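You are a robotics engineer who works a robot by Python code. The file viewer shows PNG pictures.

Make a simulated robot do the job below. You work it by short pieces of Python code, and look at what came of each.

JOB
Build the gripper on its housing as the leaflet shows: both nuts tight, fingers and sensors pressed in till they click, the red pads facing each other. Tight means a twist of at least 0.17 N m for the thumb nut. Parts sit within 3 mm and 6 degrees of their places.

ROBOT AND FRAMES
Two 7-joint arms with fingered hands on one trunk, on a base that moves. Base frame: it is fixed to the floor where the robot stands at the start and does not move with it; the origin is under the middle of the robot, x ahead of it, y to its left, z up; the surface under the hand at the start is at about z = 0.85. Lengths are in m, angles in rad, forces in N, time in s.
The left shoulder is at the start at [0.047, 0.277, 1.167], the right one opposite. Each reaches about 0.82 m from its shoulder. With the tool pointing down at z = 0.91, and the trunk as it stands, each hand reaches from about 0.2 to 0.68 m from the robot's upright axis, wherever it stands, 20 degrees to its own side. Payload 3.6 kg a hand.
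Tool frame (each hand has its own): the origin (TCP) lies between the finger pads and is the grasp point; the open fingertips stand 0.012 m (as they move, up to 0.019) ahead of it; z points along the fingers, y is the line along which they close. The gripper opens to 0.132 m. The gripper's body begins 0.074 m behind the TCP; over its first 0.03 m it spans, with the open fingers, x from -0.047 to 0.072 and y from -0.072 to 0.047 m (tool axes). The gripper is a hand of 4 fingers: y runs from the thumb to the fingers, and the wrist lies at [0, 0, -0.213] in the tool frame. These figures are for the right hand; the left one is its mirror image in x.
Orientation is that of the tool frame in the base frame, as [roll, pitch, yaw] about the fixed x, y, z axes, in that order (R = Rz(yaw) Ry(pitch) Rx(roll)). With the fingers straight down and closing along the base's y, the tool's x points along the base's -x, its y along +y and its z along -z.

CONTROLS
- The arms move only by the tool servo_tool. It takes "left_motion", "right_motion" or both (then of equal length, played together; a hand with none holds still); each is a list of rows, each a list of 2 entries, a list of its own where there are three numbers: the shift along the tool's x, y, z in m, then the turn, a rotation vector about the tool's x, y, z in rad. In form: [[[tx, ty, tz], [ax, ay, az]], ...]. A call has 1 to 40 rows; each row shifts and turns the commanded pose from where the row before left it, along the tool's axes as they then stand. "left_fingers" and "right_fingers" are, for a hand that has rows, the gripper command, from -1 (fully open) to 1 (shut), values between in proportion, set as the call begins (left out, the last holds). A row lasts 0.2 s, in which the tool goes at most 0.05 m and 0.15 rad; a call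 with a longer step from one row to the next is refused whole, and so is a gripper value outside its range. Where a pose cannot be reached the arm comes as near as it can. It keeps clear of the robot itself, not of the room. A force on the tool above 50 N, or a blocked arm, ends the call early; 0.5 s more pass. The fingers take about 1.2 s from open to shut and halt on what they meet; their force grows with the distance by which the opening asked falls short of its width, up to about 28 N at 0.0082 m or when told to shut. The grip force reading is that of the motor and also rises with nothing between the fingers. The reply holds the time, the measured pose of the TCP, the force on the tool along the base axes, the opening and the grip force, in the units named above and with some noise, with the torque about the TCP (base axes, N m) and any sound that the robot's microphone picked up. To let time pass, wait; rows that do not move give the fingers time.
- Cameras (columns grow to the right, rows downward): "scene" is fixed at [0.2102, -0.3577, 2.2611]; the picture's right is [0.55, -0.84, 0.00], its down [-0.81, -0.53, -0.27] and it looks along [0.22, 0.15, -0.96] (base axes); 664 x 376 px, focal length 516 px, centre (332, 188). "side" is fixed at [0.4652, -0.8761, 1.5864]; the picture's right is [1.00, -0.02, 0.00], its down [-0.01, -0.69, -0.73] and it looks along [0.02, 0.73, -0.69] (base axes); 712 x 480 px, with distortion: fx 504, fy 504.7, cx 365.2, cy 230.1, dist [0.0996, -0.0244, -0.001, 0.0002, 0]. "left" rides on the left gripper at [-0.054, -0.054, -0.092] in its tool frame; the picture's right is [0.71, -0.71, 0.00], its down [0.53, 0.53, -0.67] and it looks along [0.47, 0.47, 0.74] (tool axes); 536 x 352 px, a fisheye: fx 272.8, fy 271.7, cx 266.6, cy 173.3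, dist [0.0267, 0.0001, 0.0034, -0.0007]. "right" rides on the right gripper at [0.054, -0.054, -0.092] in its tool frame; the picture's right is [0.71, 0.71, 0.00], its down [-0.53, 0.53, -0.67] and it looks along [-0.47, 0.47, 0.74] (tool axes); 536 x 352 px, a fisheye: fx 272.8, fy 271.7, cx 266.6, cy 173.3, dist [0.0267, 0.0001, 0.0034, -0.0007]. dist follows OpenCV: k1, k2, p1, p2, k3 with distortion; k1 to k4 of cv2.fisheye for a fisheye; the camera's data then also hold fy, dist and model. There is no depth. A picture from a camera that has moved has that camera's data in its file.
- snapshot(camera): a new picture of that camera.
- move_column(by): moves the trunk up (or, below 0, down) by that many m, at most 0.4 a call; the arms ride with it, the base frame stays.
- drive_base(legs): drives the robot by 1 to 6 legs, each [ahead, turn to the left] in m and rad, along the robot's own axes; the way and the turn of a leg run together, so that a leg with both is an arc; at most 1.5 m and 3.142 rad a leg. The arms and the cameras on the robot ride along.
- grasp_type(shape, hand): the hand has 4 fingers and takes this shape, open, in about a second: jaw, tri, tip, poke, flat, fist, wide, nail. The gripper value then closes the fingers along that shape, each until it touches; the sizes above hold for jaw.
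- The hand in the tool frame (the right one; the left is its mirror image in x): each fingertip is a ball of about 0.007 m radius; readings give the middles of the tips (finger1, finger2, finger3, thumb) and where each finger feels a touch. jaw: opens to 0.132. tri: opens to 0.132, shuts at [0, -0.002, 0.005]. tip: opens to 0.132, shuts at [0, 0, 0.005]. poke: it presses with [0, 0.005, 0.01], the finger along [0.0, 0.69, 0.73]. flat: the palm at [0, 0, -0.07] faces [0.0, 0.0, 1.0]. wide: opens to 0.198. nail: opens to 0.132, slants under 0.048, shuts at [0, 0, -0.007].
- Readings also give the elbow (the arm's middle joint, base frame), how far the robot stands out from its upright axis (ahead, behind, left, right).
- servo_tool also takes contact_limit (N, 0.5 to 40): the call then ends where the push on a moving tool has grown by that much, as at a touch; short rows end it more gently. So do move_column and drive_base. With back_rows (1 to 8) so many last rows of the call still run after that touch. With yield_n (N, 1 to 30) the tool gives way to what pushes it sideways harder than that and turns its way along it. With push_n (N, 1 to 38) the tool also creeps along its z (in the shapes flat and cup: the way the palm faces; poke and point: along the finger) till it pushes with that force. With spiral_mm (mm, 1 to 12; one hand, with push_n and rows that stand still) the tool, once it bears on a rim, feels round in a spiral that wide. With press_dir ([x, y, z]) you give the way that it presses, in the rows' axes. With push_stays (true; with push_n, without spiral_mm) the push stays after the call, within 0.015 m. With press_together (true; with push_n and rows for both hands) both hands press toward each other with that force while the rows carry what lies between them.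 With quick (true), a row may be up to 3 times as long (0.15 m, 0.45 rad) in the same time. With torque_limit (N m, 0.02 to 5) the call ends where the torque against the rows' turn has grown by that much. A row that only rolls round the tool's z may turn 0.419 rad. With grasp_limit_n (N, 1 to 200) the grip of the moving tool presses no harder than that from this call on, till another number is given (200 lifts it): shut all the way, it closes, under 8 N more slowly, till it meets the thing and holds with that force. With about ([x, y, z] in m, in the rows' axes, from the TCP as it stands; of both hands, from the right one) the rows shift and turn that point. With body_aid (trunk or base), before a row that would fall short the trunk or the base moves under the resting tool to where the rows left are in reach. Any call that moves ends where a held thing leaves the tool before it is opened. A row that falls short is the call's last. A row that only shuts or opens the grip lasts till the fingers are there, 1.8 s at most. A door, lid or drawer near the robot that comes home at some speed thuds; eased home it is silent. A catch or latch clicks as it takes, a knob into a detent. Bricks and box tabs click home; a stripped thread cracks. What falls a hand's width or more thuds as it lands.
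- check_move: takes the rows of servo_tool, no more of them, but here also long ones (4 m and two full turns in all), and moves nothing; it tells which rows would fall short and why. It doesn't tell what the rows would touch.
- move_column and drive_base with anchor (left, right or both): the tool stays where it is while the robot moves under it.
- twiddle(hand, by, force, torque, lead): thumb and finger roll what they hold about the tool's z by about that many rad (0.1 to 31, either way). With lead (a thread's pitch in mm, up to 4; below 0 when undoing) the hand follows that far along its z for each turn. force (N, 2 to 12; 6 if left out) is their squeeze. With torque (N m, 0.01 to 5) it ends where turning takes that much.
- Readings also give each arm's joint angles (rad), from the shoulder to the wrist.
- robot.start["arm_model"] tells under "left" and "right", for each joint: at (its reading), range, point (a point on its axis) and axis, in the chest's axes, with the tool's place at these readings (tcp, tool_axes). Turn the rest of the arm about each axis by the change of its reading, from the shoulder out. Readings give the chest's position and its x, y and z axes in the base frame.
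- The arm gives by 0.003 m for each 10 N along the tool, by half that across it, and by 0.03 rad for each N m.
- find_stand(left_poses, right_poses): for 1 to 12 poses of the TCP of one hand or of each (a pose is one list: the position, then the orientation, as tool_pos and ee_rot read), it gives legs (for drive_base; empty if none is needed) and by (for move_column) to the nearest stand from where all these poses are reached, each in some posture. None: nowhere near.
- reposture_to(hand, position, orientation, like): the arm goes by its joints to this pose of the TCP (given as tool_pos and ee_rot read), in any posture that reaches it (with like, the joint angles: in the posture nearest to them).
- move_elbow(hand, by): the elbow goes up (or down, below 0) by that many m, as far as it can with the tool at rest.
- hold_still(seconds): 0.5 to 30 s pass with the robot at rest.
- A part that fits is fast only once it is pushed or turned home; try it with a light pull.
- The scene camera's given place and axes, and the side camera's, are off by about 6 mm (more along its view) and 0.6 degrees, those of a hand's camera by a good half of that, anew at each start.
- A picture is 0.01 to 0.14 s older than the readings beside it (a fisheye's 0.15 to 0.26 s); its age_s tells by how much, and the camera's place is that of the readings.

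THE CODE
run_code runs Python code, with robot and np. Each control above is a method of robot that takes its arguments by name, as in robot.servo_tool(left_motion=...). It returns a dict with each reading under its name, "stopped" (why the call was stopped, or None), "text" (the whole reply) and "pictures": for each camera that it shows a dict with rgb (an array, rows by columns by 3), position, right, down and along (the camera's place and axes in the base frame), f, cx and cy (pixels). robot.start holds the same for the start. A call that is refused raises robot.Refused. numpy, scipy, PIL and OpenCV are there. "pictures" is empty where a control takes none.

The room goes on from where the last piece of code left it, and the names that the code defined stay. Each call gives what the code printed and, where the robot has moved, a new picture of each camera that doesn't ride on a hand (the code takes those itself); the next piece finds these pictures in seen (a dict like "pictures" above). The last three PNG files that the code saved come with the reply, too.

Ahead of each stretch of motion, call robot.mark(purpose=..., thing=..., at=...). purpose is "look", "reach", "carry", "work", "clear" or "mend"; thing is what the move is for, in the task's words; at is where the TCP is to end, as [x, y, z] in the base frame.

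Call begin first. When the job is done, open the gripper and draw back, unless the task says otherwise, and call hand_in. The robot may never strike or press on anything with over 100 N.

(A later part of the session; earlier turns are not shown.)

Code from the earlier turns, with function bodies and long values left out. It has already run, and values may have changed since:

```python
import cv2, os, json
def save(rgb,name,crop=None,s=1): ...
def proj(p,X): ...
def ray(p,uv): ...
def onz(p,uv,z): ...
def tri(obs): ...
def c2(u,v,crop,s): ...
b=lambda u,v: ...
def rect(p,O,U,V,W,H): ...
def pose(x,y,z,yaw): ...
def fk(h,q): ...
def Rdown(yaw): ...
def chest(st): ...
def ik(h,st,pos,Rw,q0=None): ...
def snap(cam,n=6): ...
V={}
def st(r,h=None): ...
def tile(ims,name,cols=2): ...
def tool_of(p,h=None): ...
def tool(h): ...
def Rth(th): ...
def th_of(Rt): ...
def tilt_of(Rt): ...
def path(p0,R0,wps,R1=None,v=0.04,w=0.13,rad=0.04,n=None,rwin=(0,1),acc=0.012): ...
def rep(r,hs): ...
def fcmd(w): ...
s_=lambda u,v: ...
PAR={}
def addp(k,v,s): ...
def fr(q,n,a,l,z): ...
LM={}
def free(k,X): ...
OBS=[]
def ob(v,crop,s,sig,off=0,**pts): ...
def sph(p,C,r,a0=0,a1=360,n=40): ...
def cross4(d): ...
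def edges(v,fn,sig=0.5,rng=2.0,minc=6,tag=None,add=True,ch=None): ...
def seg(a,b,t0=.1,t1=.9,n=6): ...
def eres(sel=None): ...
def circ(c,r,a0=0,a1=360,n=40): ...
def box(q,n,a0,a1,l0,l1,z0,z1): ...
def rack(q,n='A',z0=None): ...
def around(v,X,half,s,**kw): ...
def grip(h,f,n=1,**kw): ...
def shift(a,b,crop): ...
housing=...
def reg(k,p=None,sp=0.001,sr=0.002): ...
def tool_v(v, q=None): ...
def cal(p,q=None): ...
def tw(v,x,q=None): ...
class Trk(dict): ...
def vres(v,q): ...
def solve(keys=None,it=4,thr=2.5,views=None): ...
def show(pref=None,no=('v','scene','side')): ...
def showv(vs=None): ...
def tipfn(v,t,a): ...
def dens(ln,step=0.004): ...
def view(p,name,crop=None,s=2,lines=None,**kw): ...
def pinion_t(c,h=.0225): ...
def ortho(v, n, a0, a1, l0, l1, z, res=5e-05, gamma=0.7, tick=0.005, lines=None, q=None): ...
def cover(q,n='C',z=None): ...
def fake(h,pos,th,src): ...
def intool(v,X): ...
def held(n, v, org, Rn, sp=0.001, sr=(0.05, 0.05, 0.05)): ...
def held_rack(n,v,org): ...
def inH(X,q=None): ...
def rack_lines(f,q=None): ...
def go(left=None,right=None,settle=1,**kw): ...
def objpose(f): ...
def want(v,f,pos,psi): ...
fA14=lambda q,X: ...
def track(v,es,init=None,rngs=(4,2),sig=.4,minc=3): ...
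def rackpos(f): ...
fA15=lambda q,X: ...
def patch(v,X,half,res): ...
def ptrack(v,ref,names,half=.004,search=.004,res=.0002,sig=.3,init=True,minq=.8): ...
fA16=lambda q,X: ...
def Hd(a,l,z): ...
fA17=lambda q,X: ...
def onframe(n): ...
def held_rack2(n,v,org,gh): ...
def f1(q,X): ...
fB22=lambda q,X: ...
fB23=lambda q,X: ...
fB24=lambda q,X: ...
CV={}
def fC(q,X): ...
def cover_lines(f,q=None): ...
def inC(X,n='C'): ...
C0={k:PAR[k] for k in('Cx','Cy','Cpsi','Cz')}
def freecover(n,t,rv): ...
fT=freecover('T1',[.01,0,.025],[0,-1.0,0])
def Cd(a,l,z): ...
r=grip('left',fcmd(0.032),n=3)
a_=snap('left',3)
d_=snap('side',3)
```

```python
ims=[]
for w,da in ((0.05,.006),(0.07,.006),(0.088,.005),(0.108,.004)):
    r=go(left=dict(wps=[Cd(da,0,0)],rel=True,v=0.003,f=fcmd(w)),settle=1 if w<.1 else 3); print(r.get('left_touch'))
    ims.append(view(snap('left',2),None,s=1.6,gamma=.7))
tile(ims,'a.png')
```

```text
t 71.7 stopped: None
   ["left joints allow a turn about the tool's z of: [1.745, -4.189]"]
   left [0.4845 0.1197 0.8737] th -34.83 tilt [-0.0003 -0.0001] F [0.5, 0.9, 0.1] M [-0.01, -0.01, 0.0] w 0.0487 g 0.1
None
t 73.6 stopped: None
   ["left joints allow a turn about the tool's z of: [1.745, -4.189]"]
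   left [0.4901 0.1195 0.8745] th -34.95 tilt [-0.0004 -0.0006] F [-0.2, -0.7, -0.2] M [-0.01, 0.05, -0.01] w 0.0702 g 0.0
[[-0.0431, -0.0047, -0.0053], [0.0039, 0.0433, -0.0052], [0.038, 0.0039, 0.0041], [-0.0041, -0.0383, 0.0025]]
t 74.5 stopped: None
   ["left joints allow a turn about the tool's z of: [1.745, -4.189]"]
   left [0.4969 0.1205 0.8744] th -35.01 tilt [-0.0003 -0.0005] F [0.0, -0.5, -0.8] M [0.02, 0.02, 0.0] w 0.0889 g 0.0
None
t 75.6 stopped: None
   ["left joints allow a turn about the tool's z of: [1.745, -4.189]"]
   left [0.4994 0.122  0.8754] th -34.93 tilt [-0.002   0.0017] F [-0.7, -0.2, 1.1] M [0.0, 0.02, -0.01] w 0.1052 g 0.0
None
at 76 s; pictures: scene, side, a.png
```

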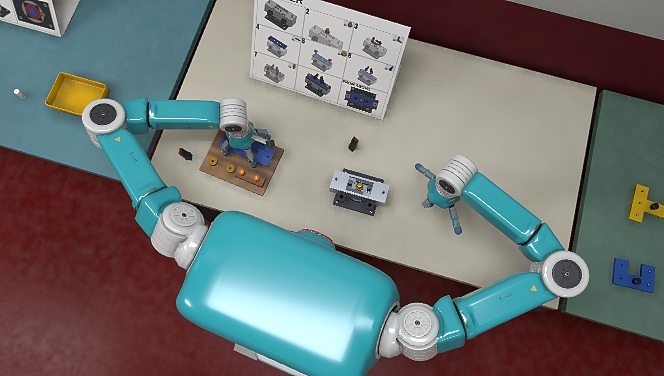

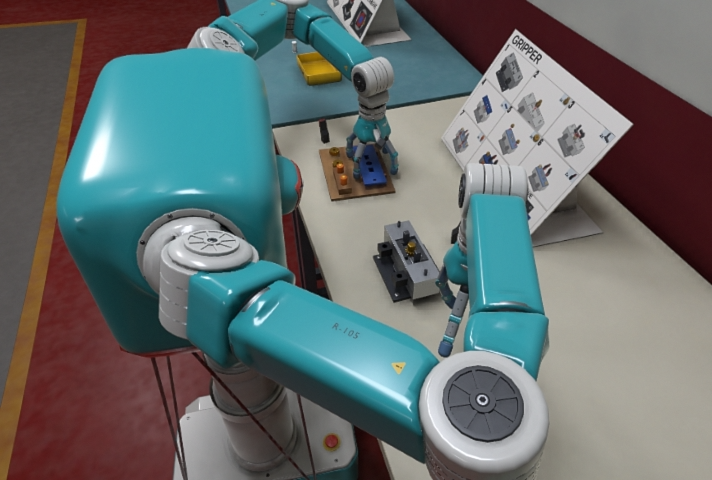

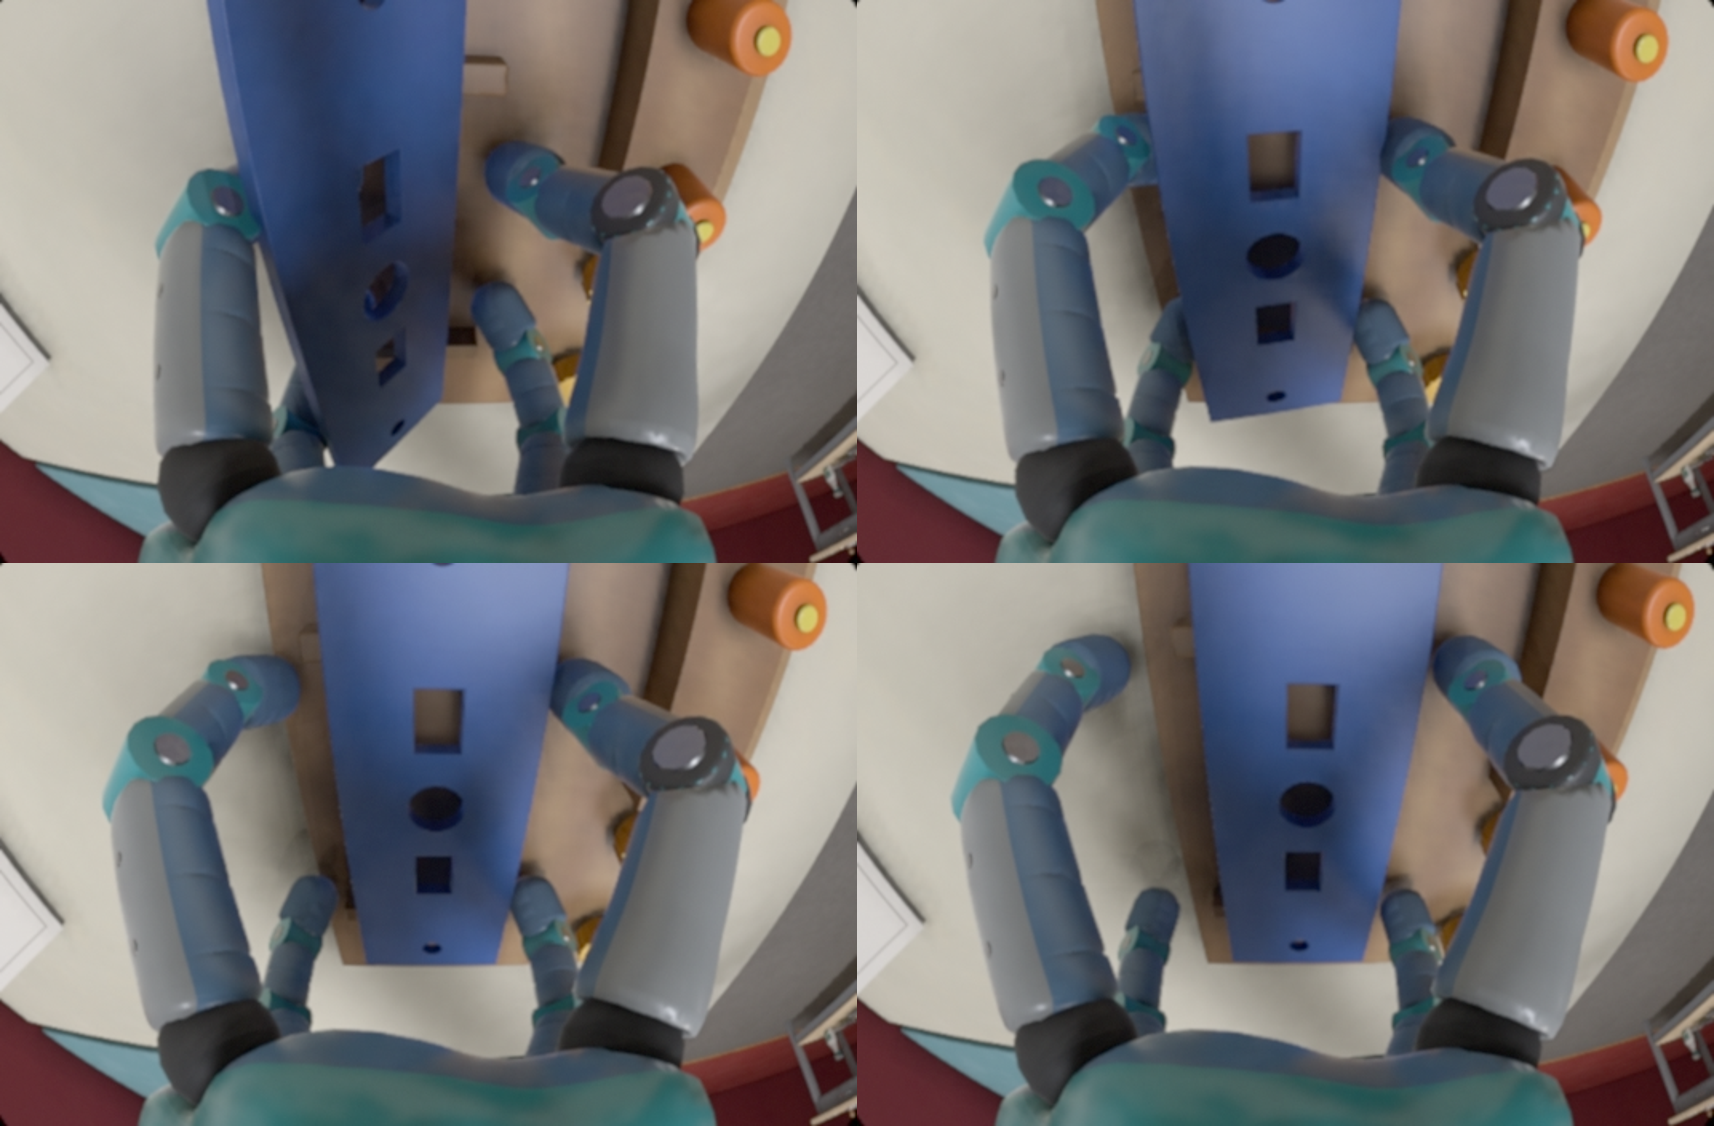

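```python
reg('L29',snap('left'),sp=.0012)
for c in ('x','y','psi'): addp('K'+c,PAR['C'+c],.02 if c!='psi' else .1)
def fK(q,X): X=np.asarray(X,float); return fr(q,'K',X[...,0],X[...,1],X[...,2]+q['Cz'])
for k,g_ in CV.items(): LM['K'+k]=lambda q,g_=g_:fK(q,g_(q))
view(V['L29'],'a.png',(190,0,536,270),s=5,gamma=.6,grid=10)
```

```text
at 76 s; pictures: a.png
```

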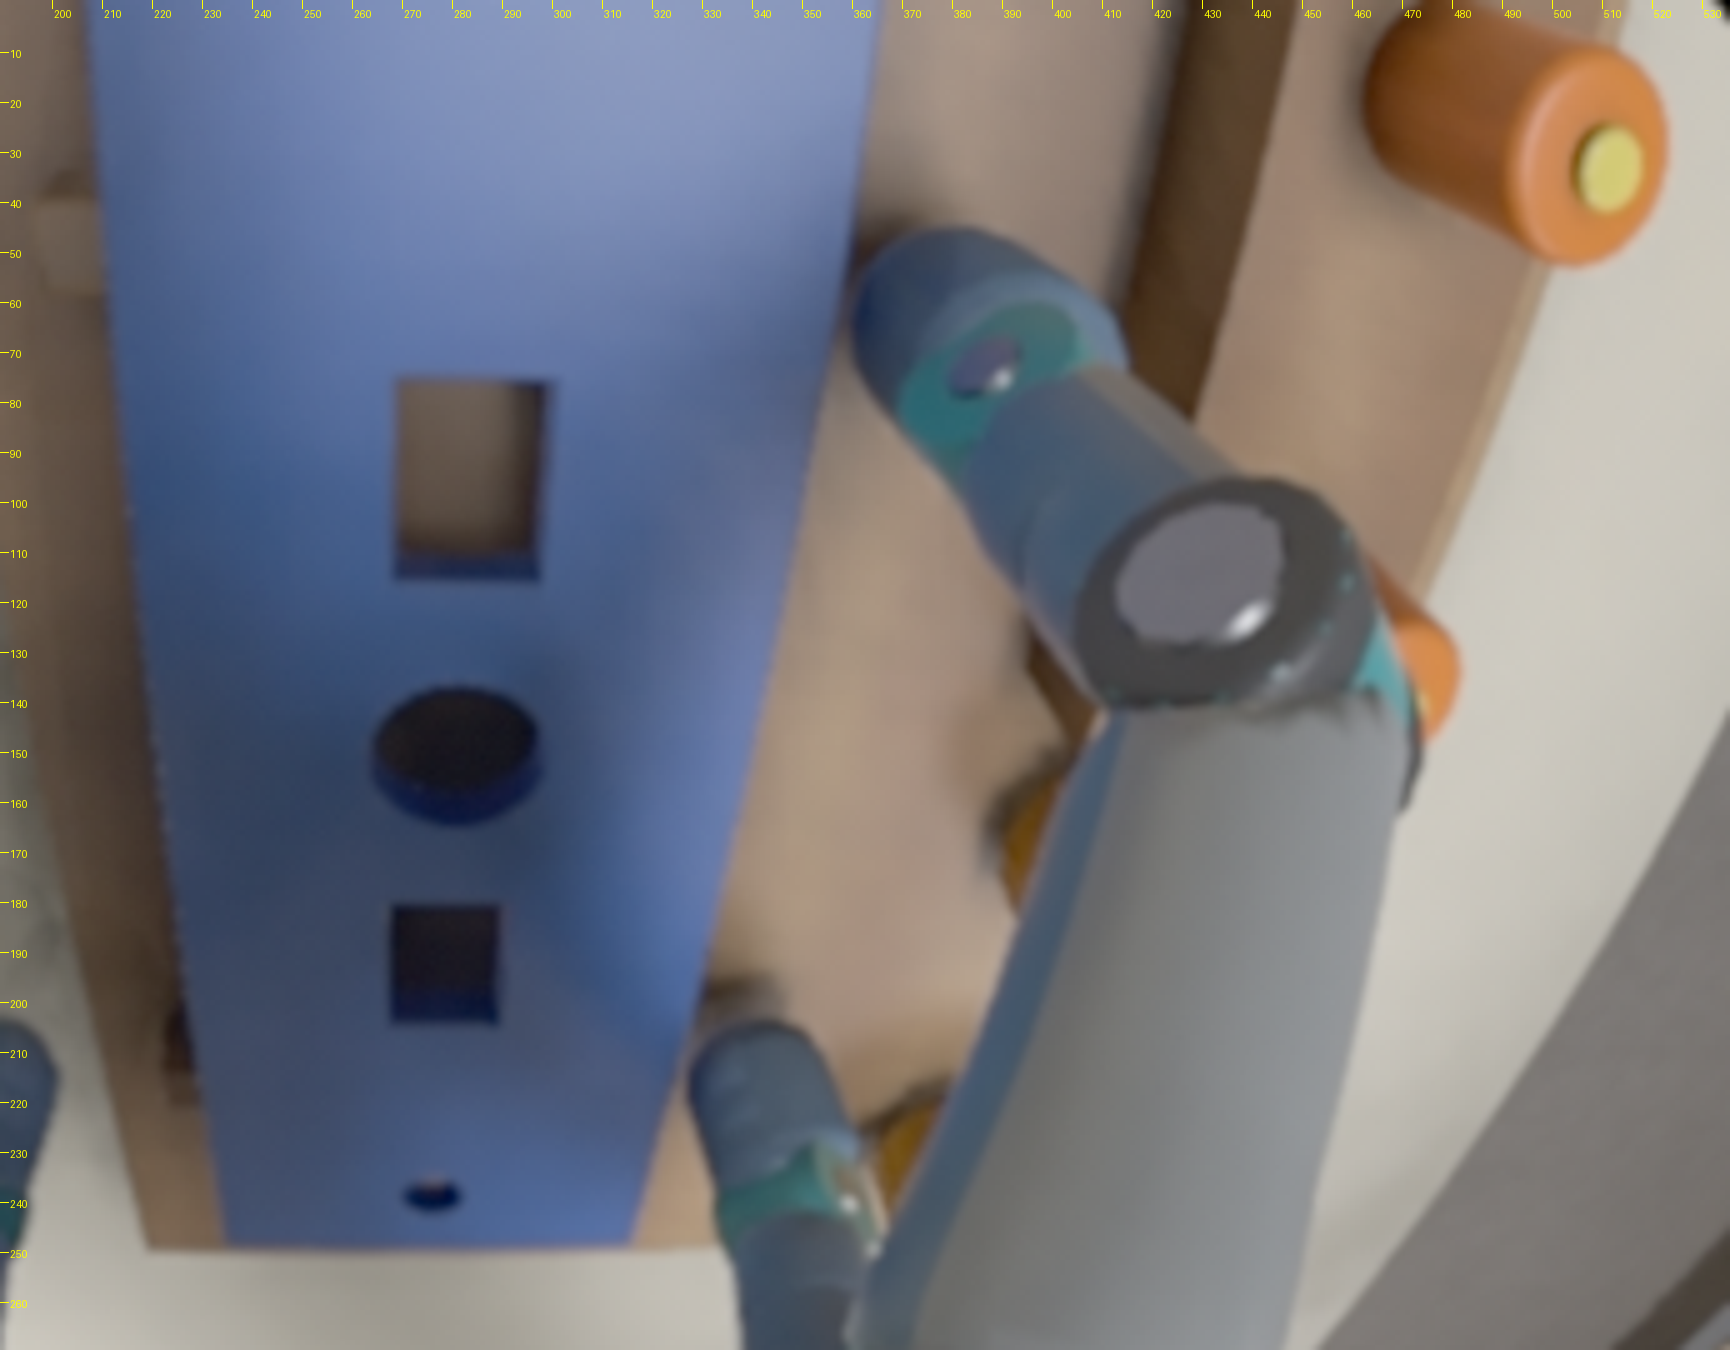

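```python
ob('L29',(190,0),5,.45,KwR3=(394,375),KwR4=(558,380),KwR2=(391,582),KwR1=(541,582),KwL3=(390,904),KwL4=(502,905),KwL2=(390,1025),KwL1=(499,1026),KholeL=(432,1196),Kk2=(225,1245),Kk1=(630,1247),sens2=(1610,170),t2=(147,1251))
ks=['Kx','Ky','Kpsi']+[k for k in PAR if k.startswith('vL29_')]
solve(keys=ks,views=['L29'])
for e in [('Kk3','Kk2',.15,.95,10),('Kk4','Kk1',.15,.95,10)]: edges('L29',seg(*e),sig=.4,rng=2,tag=e[:2],minc=2)
solve(keys=ks,views=['L29']); show('K'); showv(['L29']); print(intool('L29',LM['Kmid'](PAR)))
pd=fr(PAR,'K',0,0,PAR['Cz']+.0032); print(pd-tool_v('L29')[0])
robot.mark(purpose='mend',thing='cover: grip it anew',at=list(pd))
r=go(left=dict(view='L29',wps=[pd],R=Rth(PAR['Kpsi']-np.pi/4),v=0.004),settle=0)
r=grip('left',fcmd(0.085),n=2,grasp_limit_n=200)
reg('L30',snap('left'),sp=.0012)
KT=['KwR3','KwR4','KwR1','KwR2','KwL3','KwL4','KwL1','KwL2','KholeL','Kk1','Kk2','sens2']
ptrack('L30','L29',KT,half=.003); print(intool('L30',LM['Kmid'](PAR)),np.degrees(th_of(tool_v('L30')[1])-PAR['Kpsi']))
view(cal(V['L30']),'a.png',(100,0,440,270),s=4,lines=cover_lines(fK),gamma=.7)
```

```text
outlier L29 KwL4 [1.6 0.2]
  outlier L29 t2 [ 0.3 -2.4]
rms 1.45
  outlier L29 KwL4 [ 1.4 -0. ]
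  outlier L29 t2 [ 1.  -2.8]
rms 1.55
Kx 492.6±0.3; Ky 115.2±0.2; Kpsi 174.0±1.9
L29 [-0.3 -0.9 -0.7 -2.6 -0.4  1.7]
[ 0.002  -0.0086  0.0026]
[-0.0065 -0.0059  0.0006]
t 76.8 stopped: None
   ["left joints allow a turn about the tool's z of: [1.745, -4.189]"]
   left [0.4922 0.1152 0.8747] th -34.92 tilt [ 0.0004 -0.0003] F [-0.5, 0.3, 0.4] M [-0.01, -0.02, 0.0] w 0.1052 g 0.0
t 78.8 stopped: None
   ["left joints allow a turn about the tool's z of: [1.745, -4.189]"]
   left [0.4922 0.1153 0.8747] th -34.88 tilt [ 0.0001 -0.0006] F [-0.7, 1.5, 0.1] M [-0.03, -0.04, 0.01] w 0.0865 g 0.1
   tips [[-0.0495, 0.0001, 0.0047], [-0.0001, 0.0508, 0.0043], [0.0503, 0.0006, 0.0051], [0.0003, -0.0492, 0.0044]] {'left_touch': [[-0.0499, -0.0062, 0.0064], None, None, None]}
  outlier L30 KwL4 [-0.8 -0.2]
  outlier L30 sens2 [ 0. -4.]
rms 2.85
  outlier L30 KwL4 [-0.8 -0.2]
  outlier L30 sens2 [ 0.  -3.9]
rms 2.80
['KwR3 0.98 (0.1,0.0)', 'KwR4 0.99 (-0.1,-0.2)', 'KwR1 0.99 (0.2,-0.1)', 'KwR2 0.99 (0.0,-0.1)', 'KwL3 0.99 (-0.2,-0.1)', 'KwL4 0.97 (-0.4,0.0)', 'KwL1 0.98 (0.2,-0.2)', 'KwL2 0.99 (0.1,-0.0)', 'KholeL 0.98 (0.2,-0.0)', 'Kk1 0.99 (0.0,0.4)', 'Kk2 1.00 (0.2,0.3)', 'sens2 1.00 (-0.8,1.2)']
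L30 [ 0.9  0.2  0.2  0.2 -0.9  7.2]
[ 0.0003 -0.0006  0.0028] -44.44064296223415
at 79 s; pictures: scene, side, a.png
```

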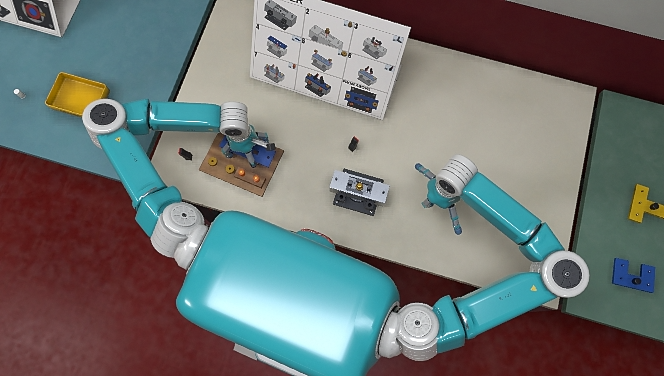

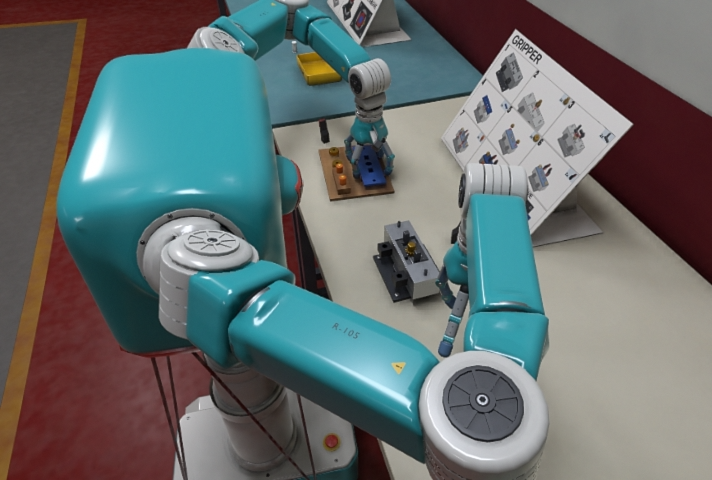

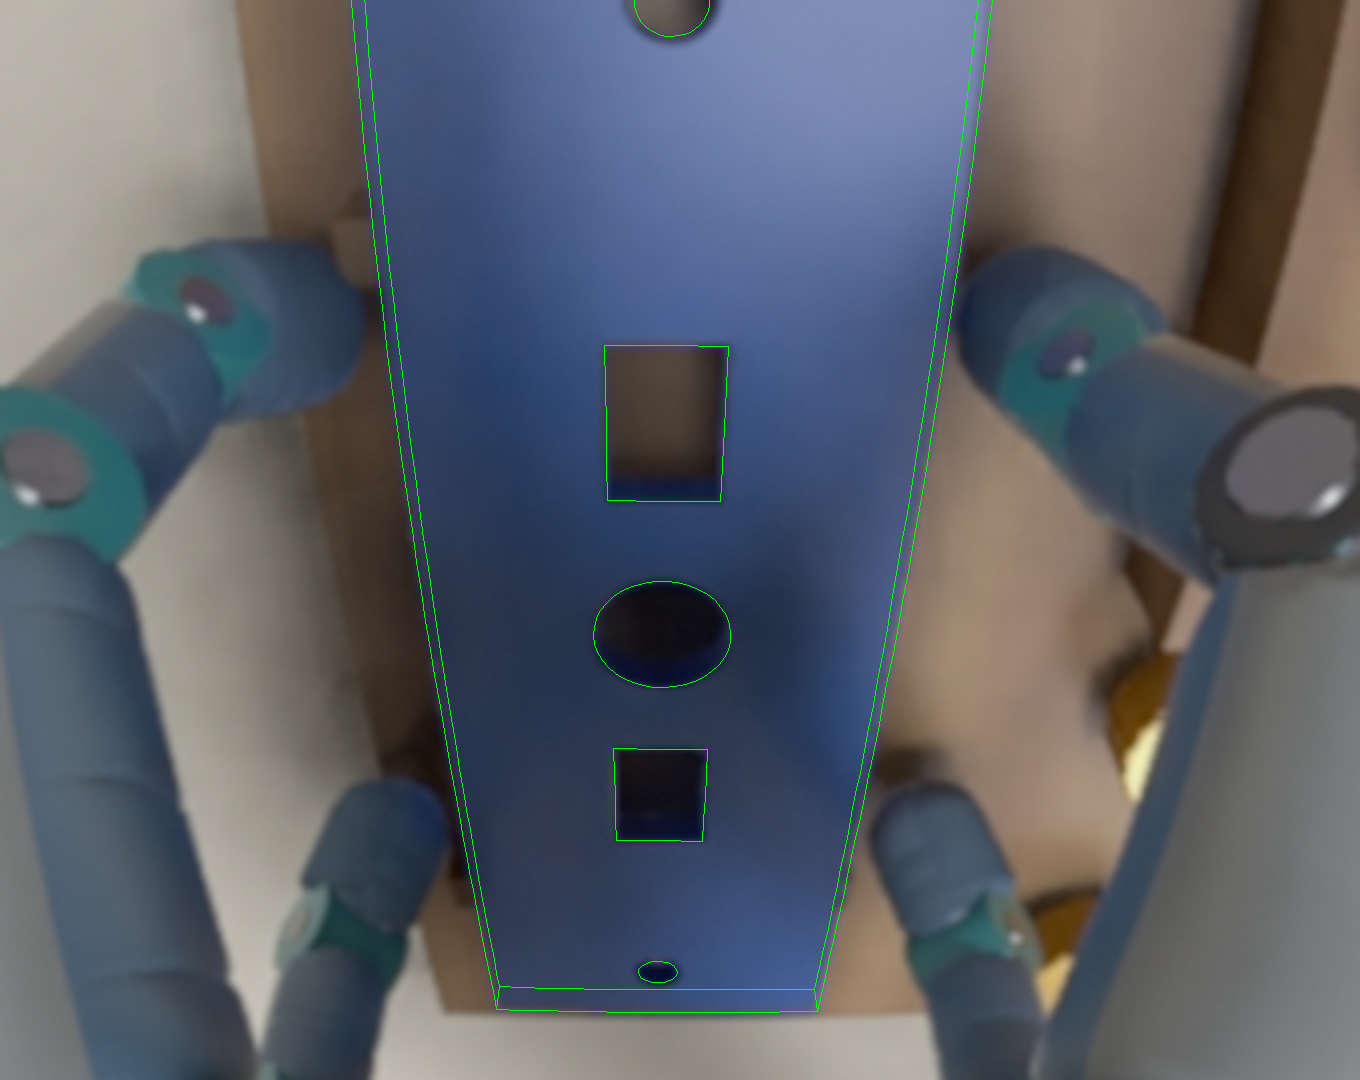

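```python
r=go(left=dict(wps=[Cd(-.0004,.0025,0)],rel=True,v=0.002),settle=0)
r=grip('left',fcmd(0.077),n=2)
reg('L31',snap('left'),sp=.0012)
KT=KT[:-1]
ptrack('L31','L30',KT,half=.003); print(intool('L31',LM['Kmid'](PAR)),np.degrees(th_of(tool_v('L31')[1])-PAR['Kpsi']))
view(cal(V['L31']),'a.png',(100,0,440,270),s=4,lines=cover_lines(fK),gamma=.7)
```

```text
t 79.5 stopped: None
   ["left joints allow a turn about the tool's z of: [1.745, -4.189]"]
   left [0.4919 0.1162 0.8749] th -34.89 tilt [-0.001  -0.0012] F [-0.6, -0.4, -0.7] M [0.02, 0.01, 0.03] w 0.0861 g 0.0
t 80.6 stopped: None
   ["left joints allow a turn about the tool's z of: [1.745, -4.189]"]
   left [0.4919 0.1162 0.875 ] th -34.88 tilt [-0.0011 -0.0007] F [0.0, 0.3, 1.3] M [0.03, 0.02, 0.01] w 0.0749 g 1.3
   tips [[-0.0443, 0.0012, 0.0051], [0.0006, 0.0438, 0.0047], [0.0444, -0.0001, 0.005], [-0.0003, -0.0455, 0.0048]] {'left_touch': [[-0.04, -0.0042, 0.0044], [0.0043, 0.0398, 0.0059], [0.0408, 0.0043, 0.005], [-0.0046, -0.041, 0.0054]]}
rms 0.81
rms 0.79
['KwR3 1.00 (-0.2,0.0)', 'KwR4 1.00 (-0.1,0.0)', 'KwR1 0.99 (-0.1,-0.1)', 'KwR2 0.99 (0.1,-0.1)', 'KwL3 1.00 (-0.1,0.1)', 'KwL4 0.99 (0.1,0.1)', 'KwL1 0.99 (0.2,-0.2)', 'KwL2 0.99 (0.1,-0.3)', 'KholeL 0.97 (0.1,-0.1)', 'Kk1 1.00 (0.0,0.4)', 'Kk2 0.99 (0.0,0.3)']
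L31 [ 0.5  1.8  0.1 -1.1 -0.2  5.7]
[-0.0018 -0.0022  0.003 ] -44.523491805434176
at 81 s; pictures: scene, side, a.png
```

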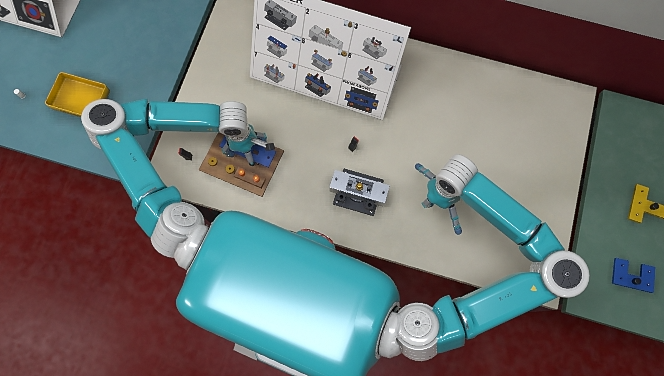

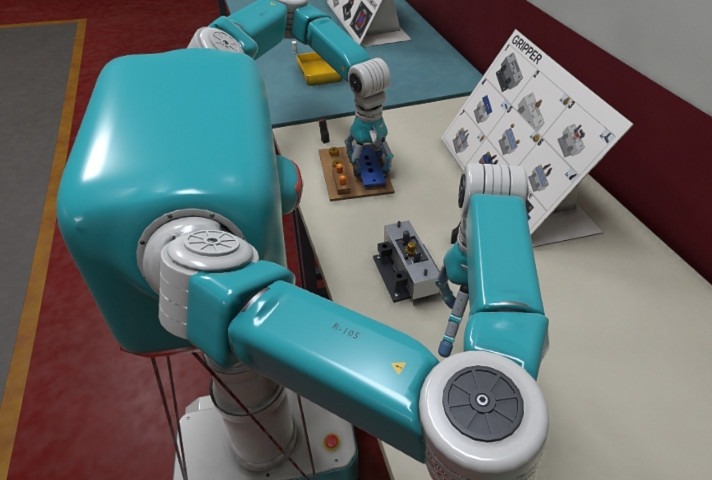

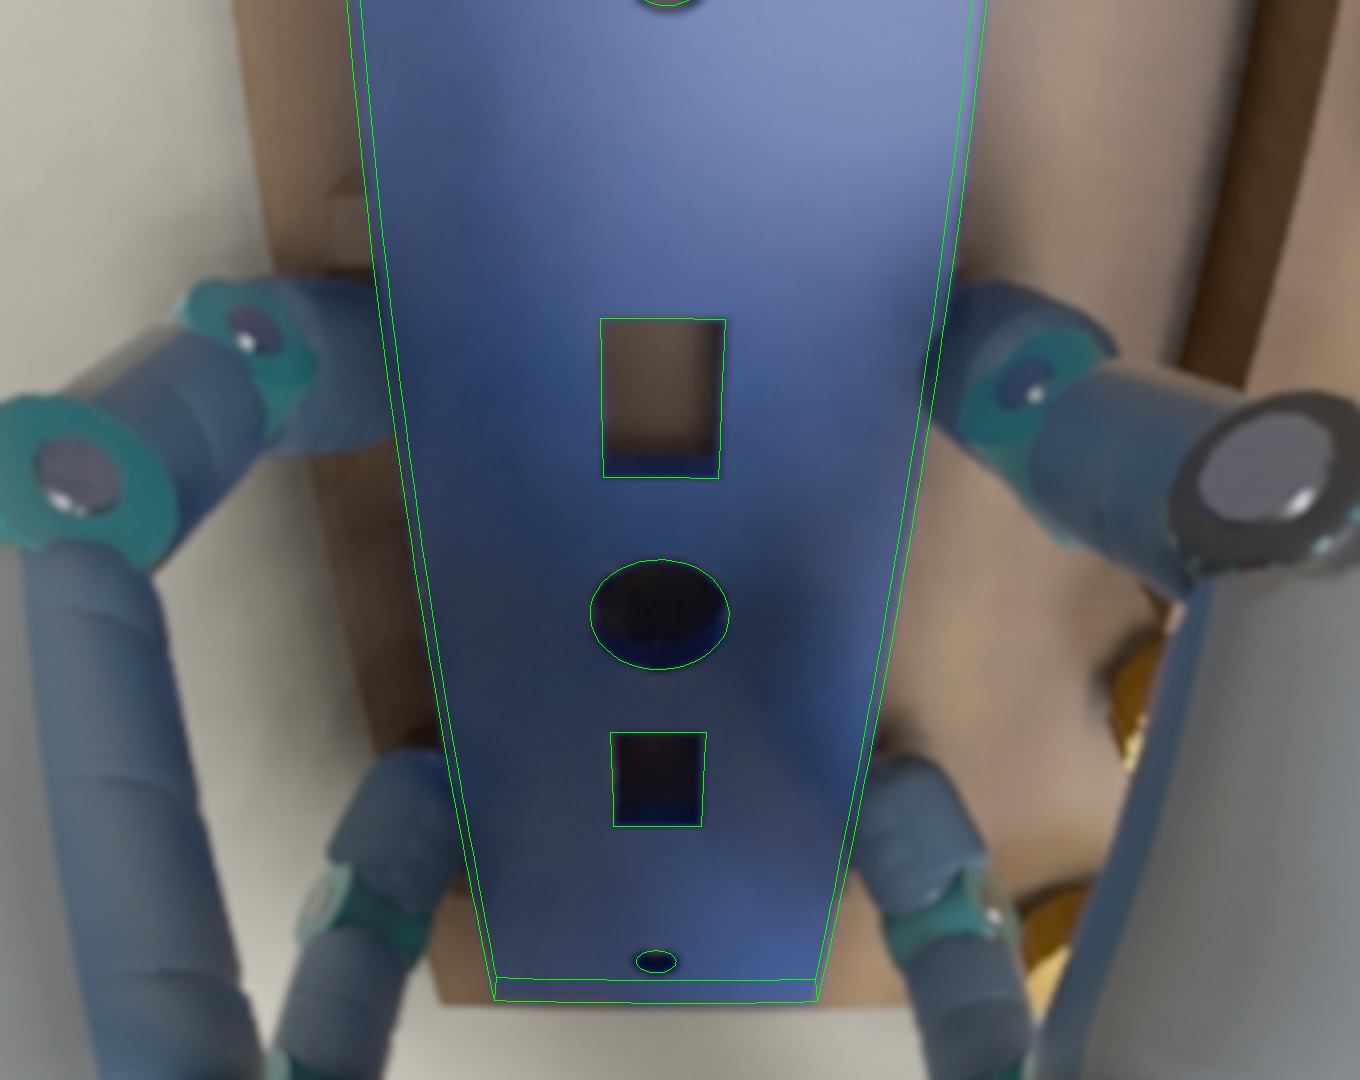

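```python
r=grip('left',fcmd(0.0735),n=3)
reg('L32',snap('left'),sp=.002,sr=.03)
ptrack('L32','L31',KT,half=.003); print(intool('L32',LM['Kmid'](PAR)),np.degrees(th_of(tool_v('L32')[1])-PAR['Kpsi']))
view(cal(V['L32']),'a.png',(100,0,440,270),s=3,lines=cover_lines(fK),gamma=.7)
```

```text
t 81.7 stopped: None
   ["left joints allow a turn about the tool's z of: [1.745, -4.189]"]
   left [0.4919 0.1162 0.8751] th -34.88 tilt [-0.0012 -0.0008] F [-1.0, -0.4, 0.6] M [-0.01, 0.02, -0.02] w 0.0748 g 3.9
   tips [[-0.0443, 0.0012, 0.0051], [0.0006, 0.0438, 0.0047], [0.0447, -0.0004, 0.0054], [-0.0003, -0.0455, 0.0048]] {'left_touch': [[-0.0401, -0.0045, 0.0049], [0.0039, 0.0404, 0.0049], [0.0401, 0.0036, 0.0055], [-0.0041, -0.0401, 0.005]]}
rms 0.32
rms 0.31
['KwR3 1.00 (-0.0,-0.0)', 'KwR4 1.00 (0.0,-0.0)', 'KwR1 1.00 (-0.0,-0.0)', 'KwR2 1.00 (-0.0,0.0)', 'KwL3 1.00 (0.0,-0.1)', 'KwL4 1.00 (0.0,0.1)', 'KwL1 1.00 (-0.0,0.1)', 'KwL2 1.00 (0.1,0.1)', 'KholeL 0.98 (0.1,-0.1)', 'Kk1 1.00 (0.0,-0.0)', 'Kk2 1.00 (-0.1,0.0)']
L32 [ 0.5  1.7  0.2 -1.1 -0.1  5. ]
[-0.0017 -0.0022  0.0032] -44.56466470793605
at 82 s; pictures: scene, side, a.png
```

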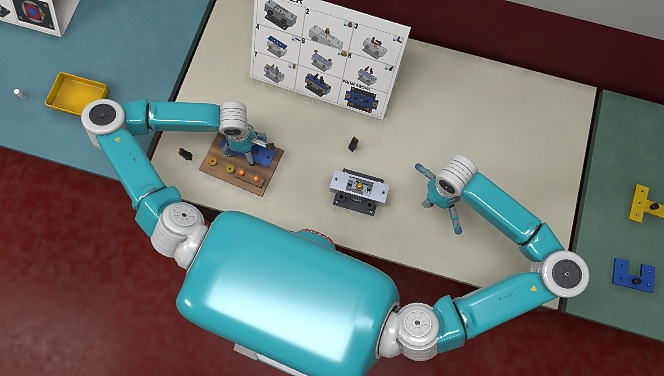

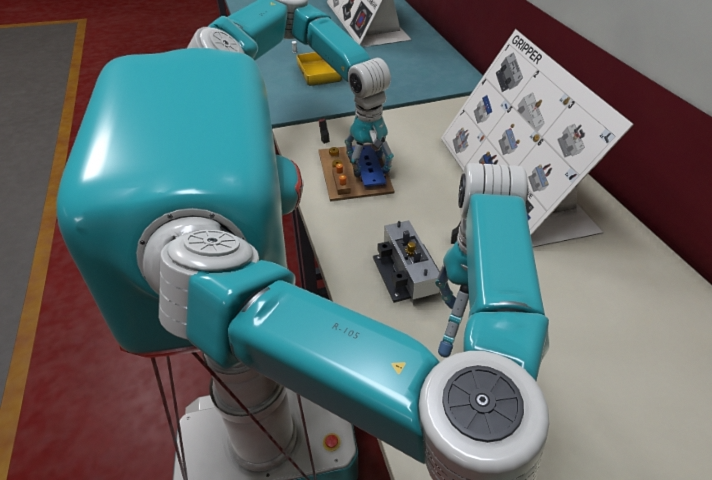

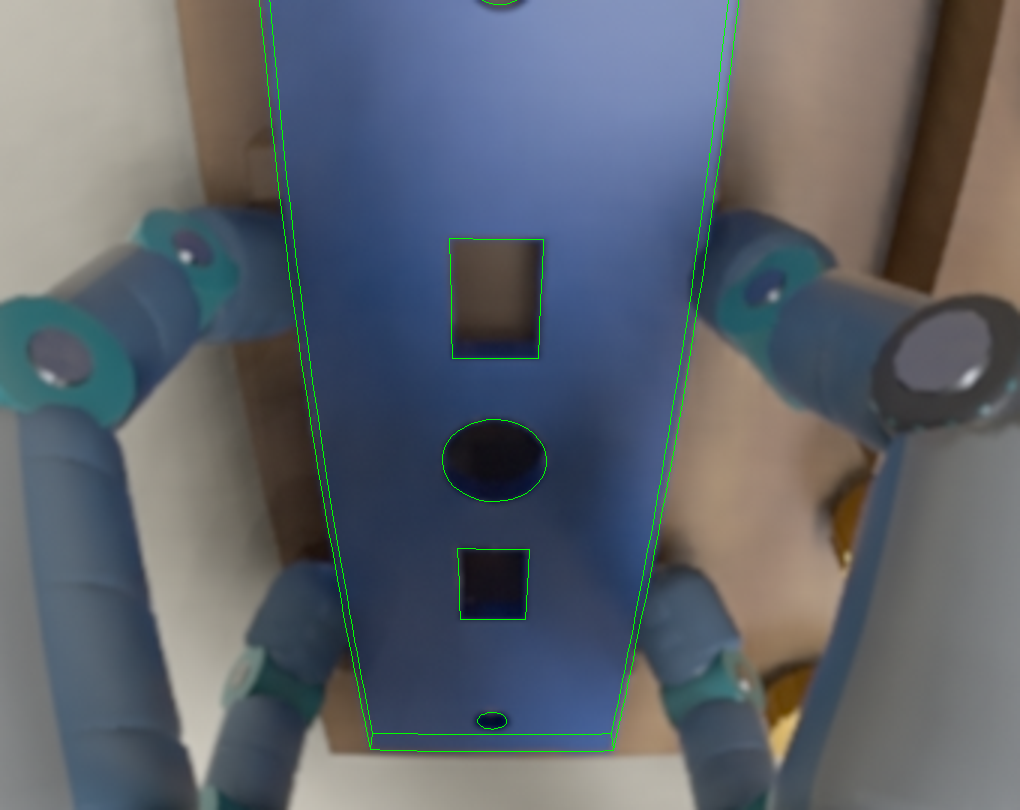

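```python
robot.mark(purpose='carry',thing='cover',at=list(fr(PAR,'H',0,.003,0.922)))
r=go(left=dict(wps=[[0,0,.012]],rel=True,v=0.005),settle=2); print(r['left_touch'])
reg('L33',snap('left'),sp=.0012)
for crop in ((245,65,285,135),(248,175,285,215),(250,230,280,258)): print(shift('L32','L33',crop))
view(V['L33'],'a.png',(100,0,440,270),s=3,gamma=.7)
```

```text
t 83.4 stopped: None
   ["left joints allow a turn about the tool's z of: [1.745, -4.189]"]
   left [0.4922 0.1175 0.8871] th -34.86 tilt [-0.0005  0.0002] F [-0.3, -0.2, -0.5] M [0.0, -0.02, -0.02] w 0.0748 g 4.4
[[-0.0401, -0.0038, 0.0046], [0.0042, 0.0401, 0.0048], [0.0397, 0.0035, 0.0047], [-0.0037, -0.041, 0.0054]]
(0.9662, array([-0.4163, -0.8907], dtype=float32))
(0.9928, array([-0.1493, -0.7053], dtype=float32))
(0.964, array([ 0.104 , -1.8285], dtype=float32))
at 83 s; pictures: scene, side, a.png
```

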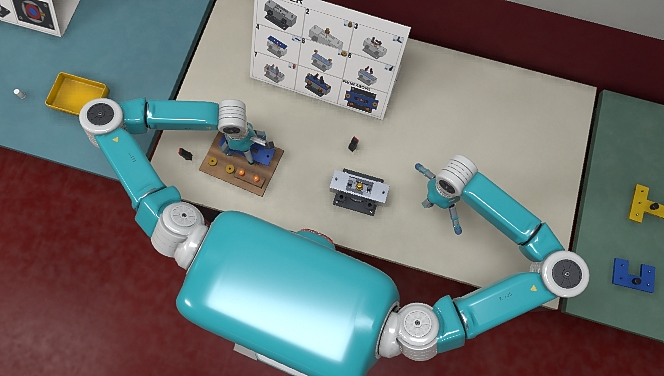

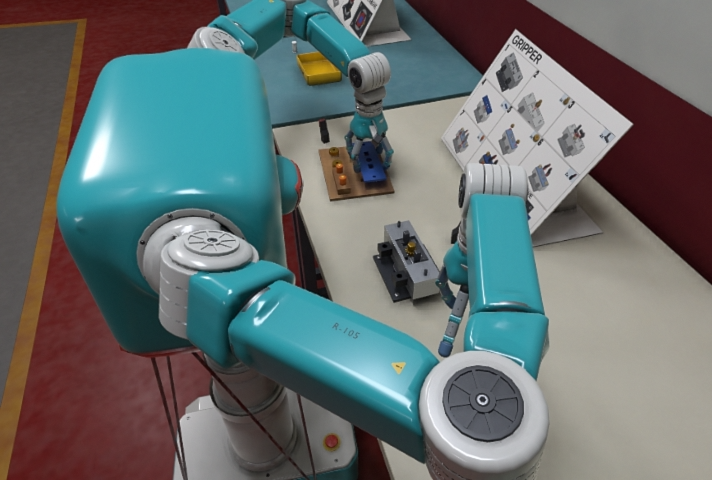

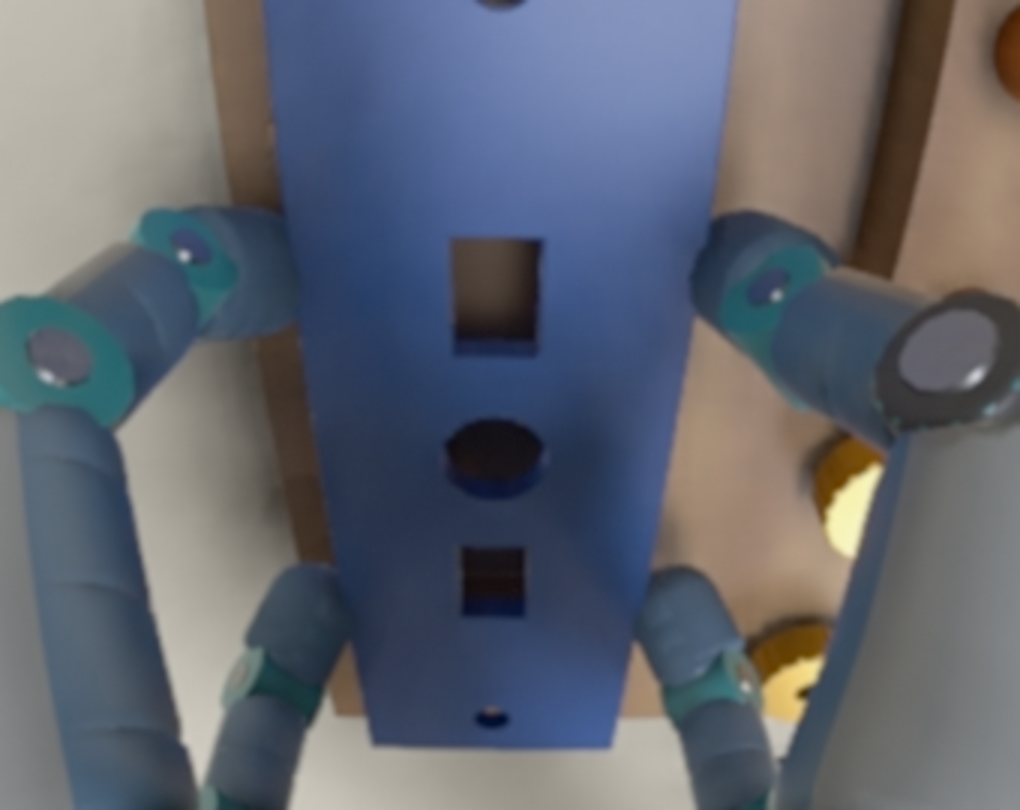

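```python
pl=tool('left')[0]; T1=fr(PAR,'H',0,.003,0.950)
sp=dict(wps=[[pl[0],pl[1],0.968],[T1[0],T1[1],0.968],T1],R=Rth(PAR['Hpsi']-np.radians(44.55)),rad=0.05,v=0.028,rwin=(.1,.9))
c=go(left=sp,check=True); print(c)
if c.startswith('every row'):
    r=go(left=sp,settle=3); print(r['left_touch'])
    reg('L34',snap('left'),sp=.0012); reg('R34',snap('right'),sp=.0012)
    view(cal(V['L34']),'a.png',(100,0,440,270),s=5,gamma=.6,lines=housing(PAR)); view(cal(V['R34']),'b.png',(200,160,340,320),s=7,gamma=.8)
```

```text
every row is in reach
left fingertips at the last pose, as now bent (base frame): [[0.599, -0.237, 0.943], [0.581, -0.177, 0.942], [0.521, -0.195, 0.943], [0.539, -0.256, 0.943]]
t 88.1 stopped: None
   ["left joints allow a turn about the tool's z of: [2.443, -3.491]"]
   left [ 0.5595 -0.2154  0.9496] th -28.16 tilt [0.0015 0.0026] F [-0.1, -0.2, -1.3] M [0.0, -0.01, 0.01] w 0.0748 g 5.7
[[-0.04, -0.0034, 0.005], [0.0028, 0.0391, 0.0054], [0.0407, 0.003, 0.0049], [-0.0031, -0.0409, 0.0053]]
at 88 s; pictures: scene, side, a.png, b.png
```

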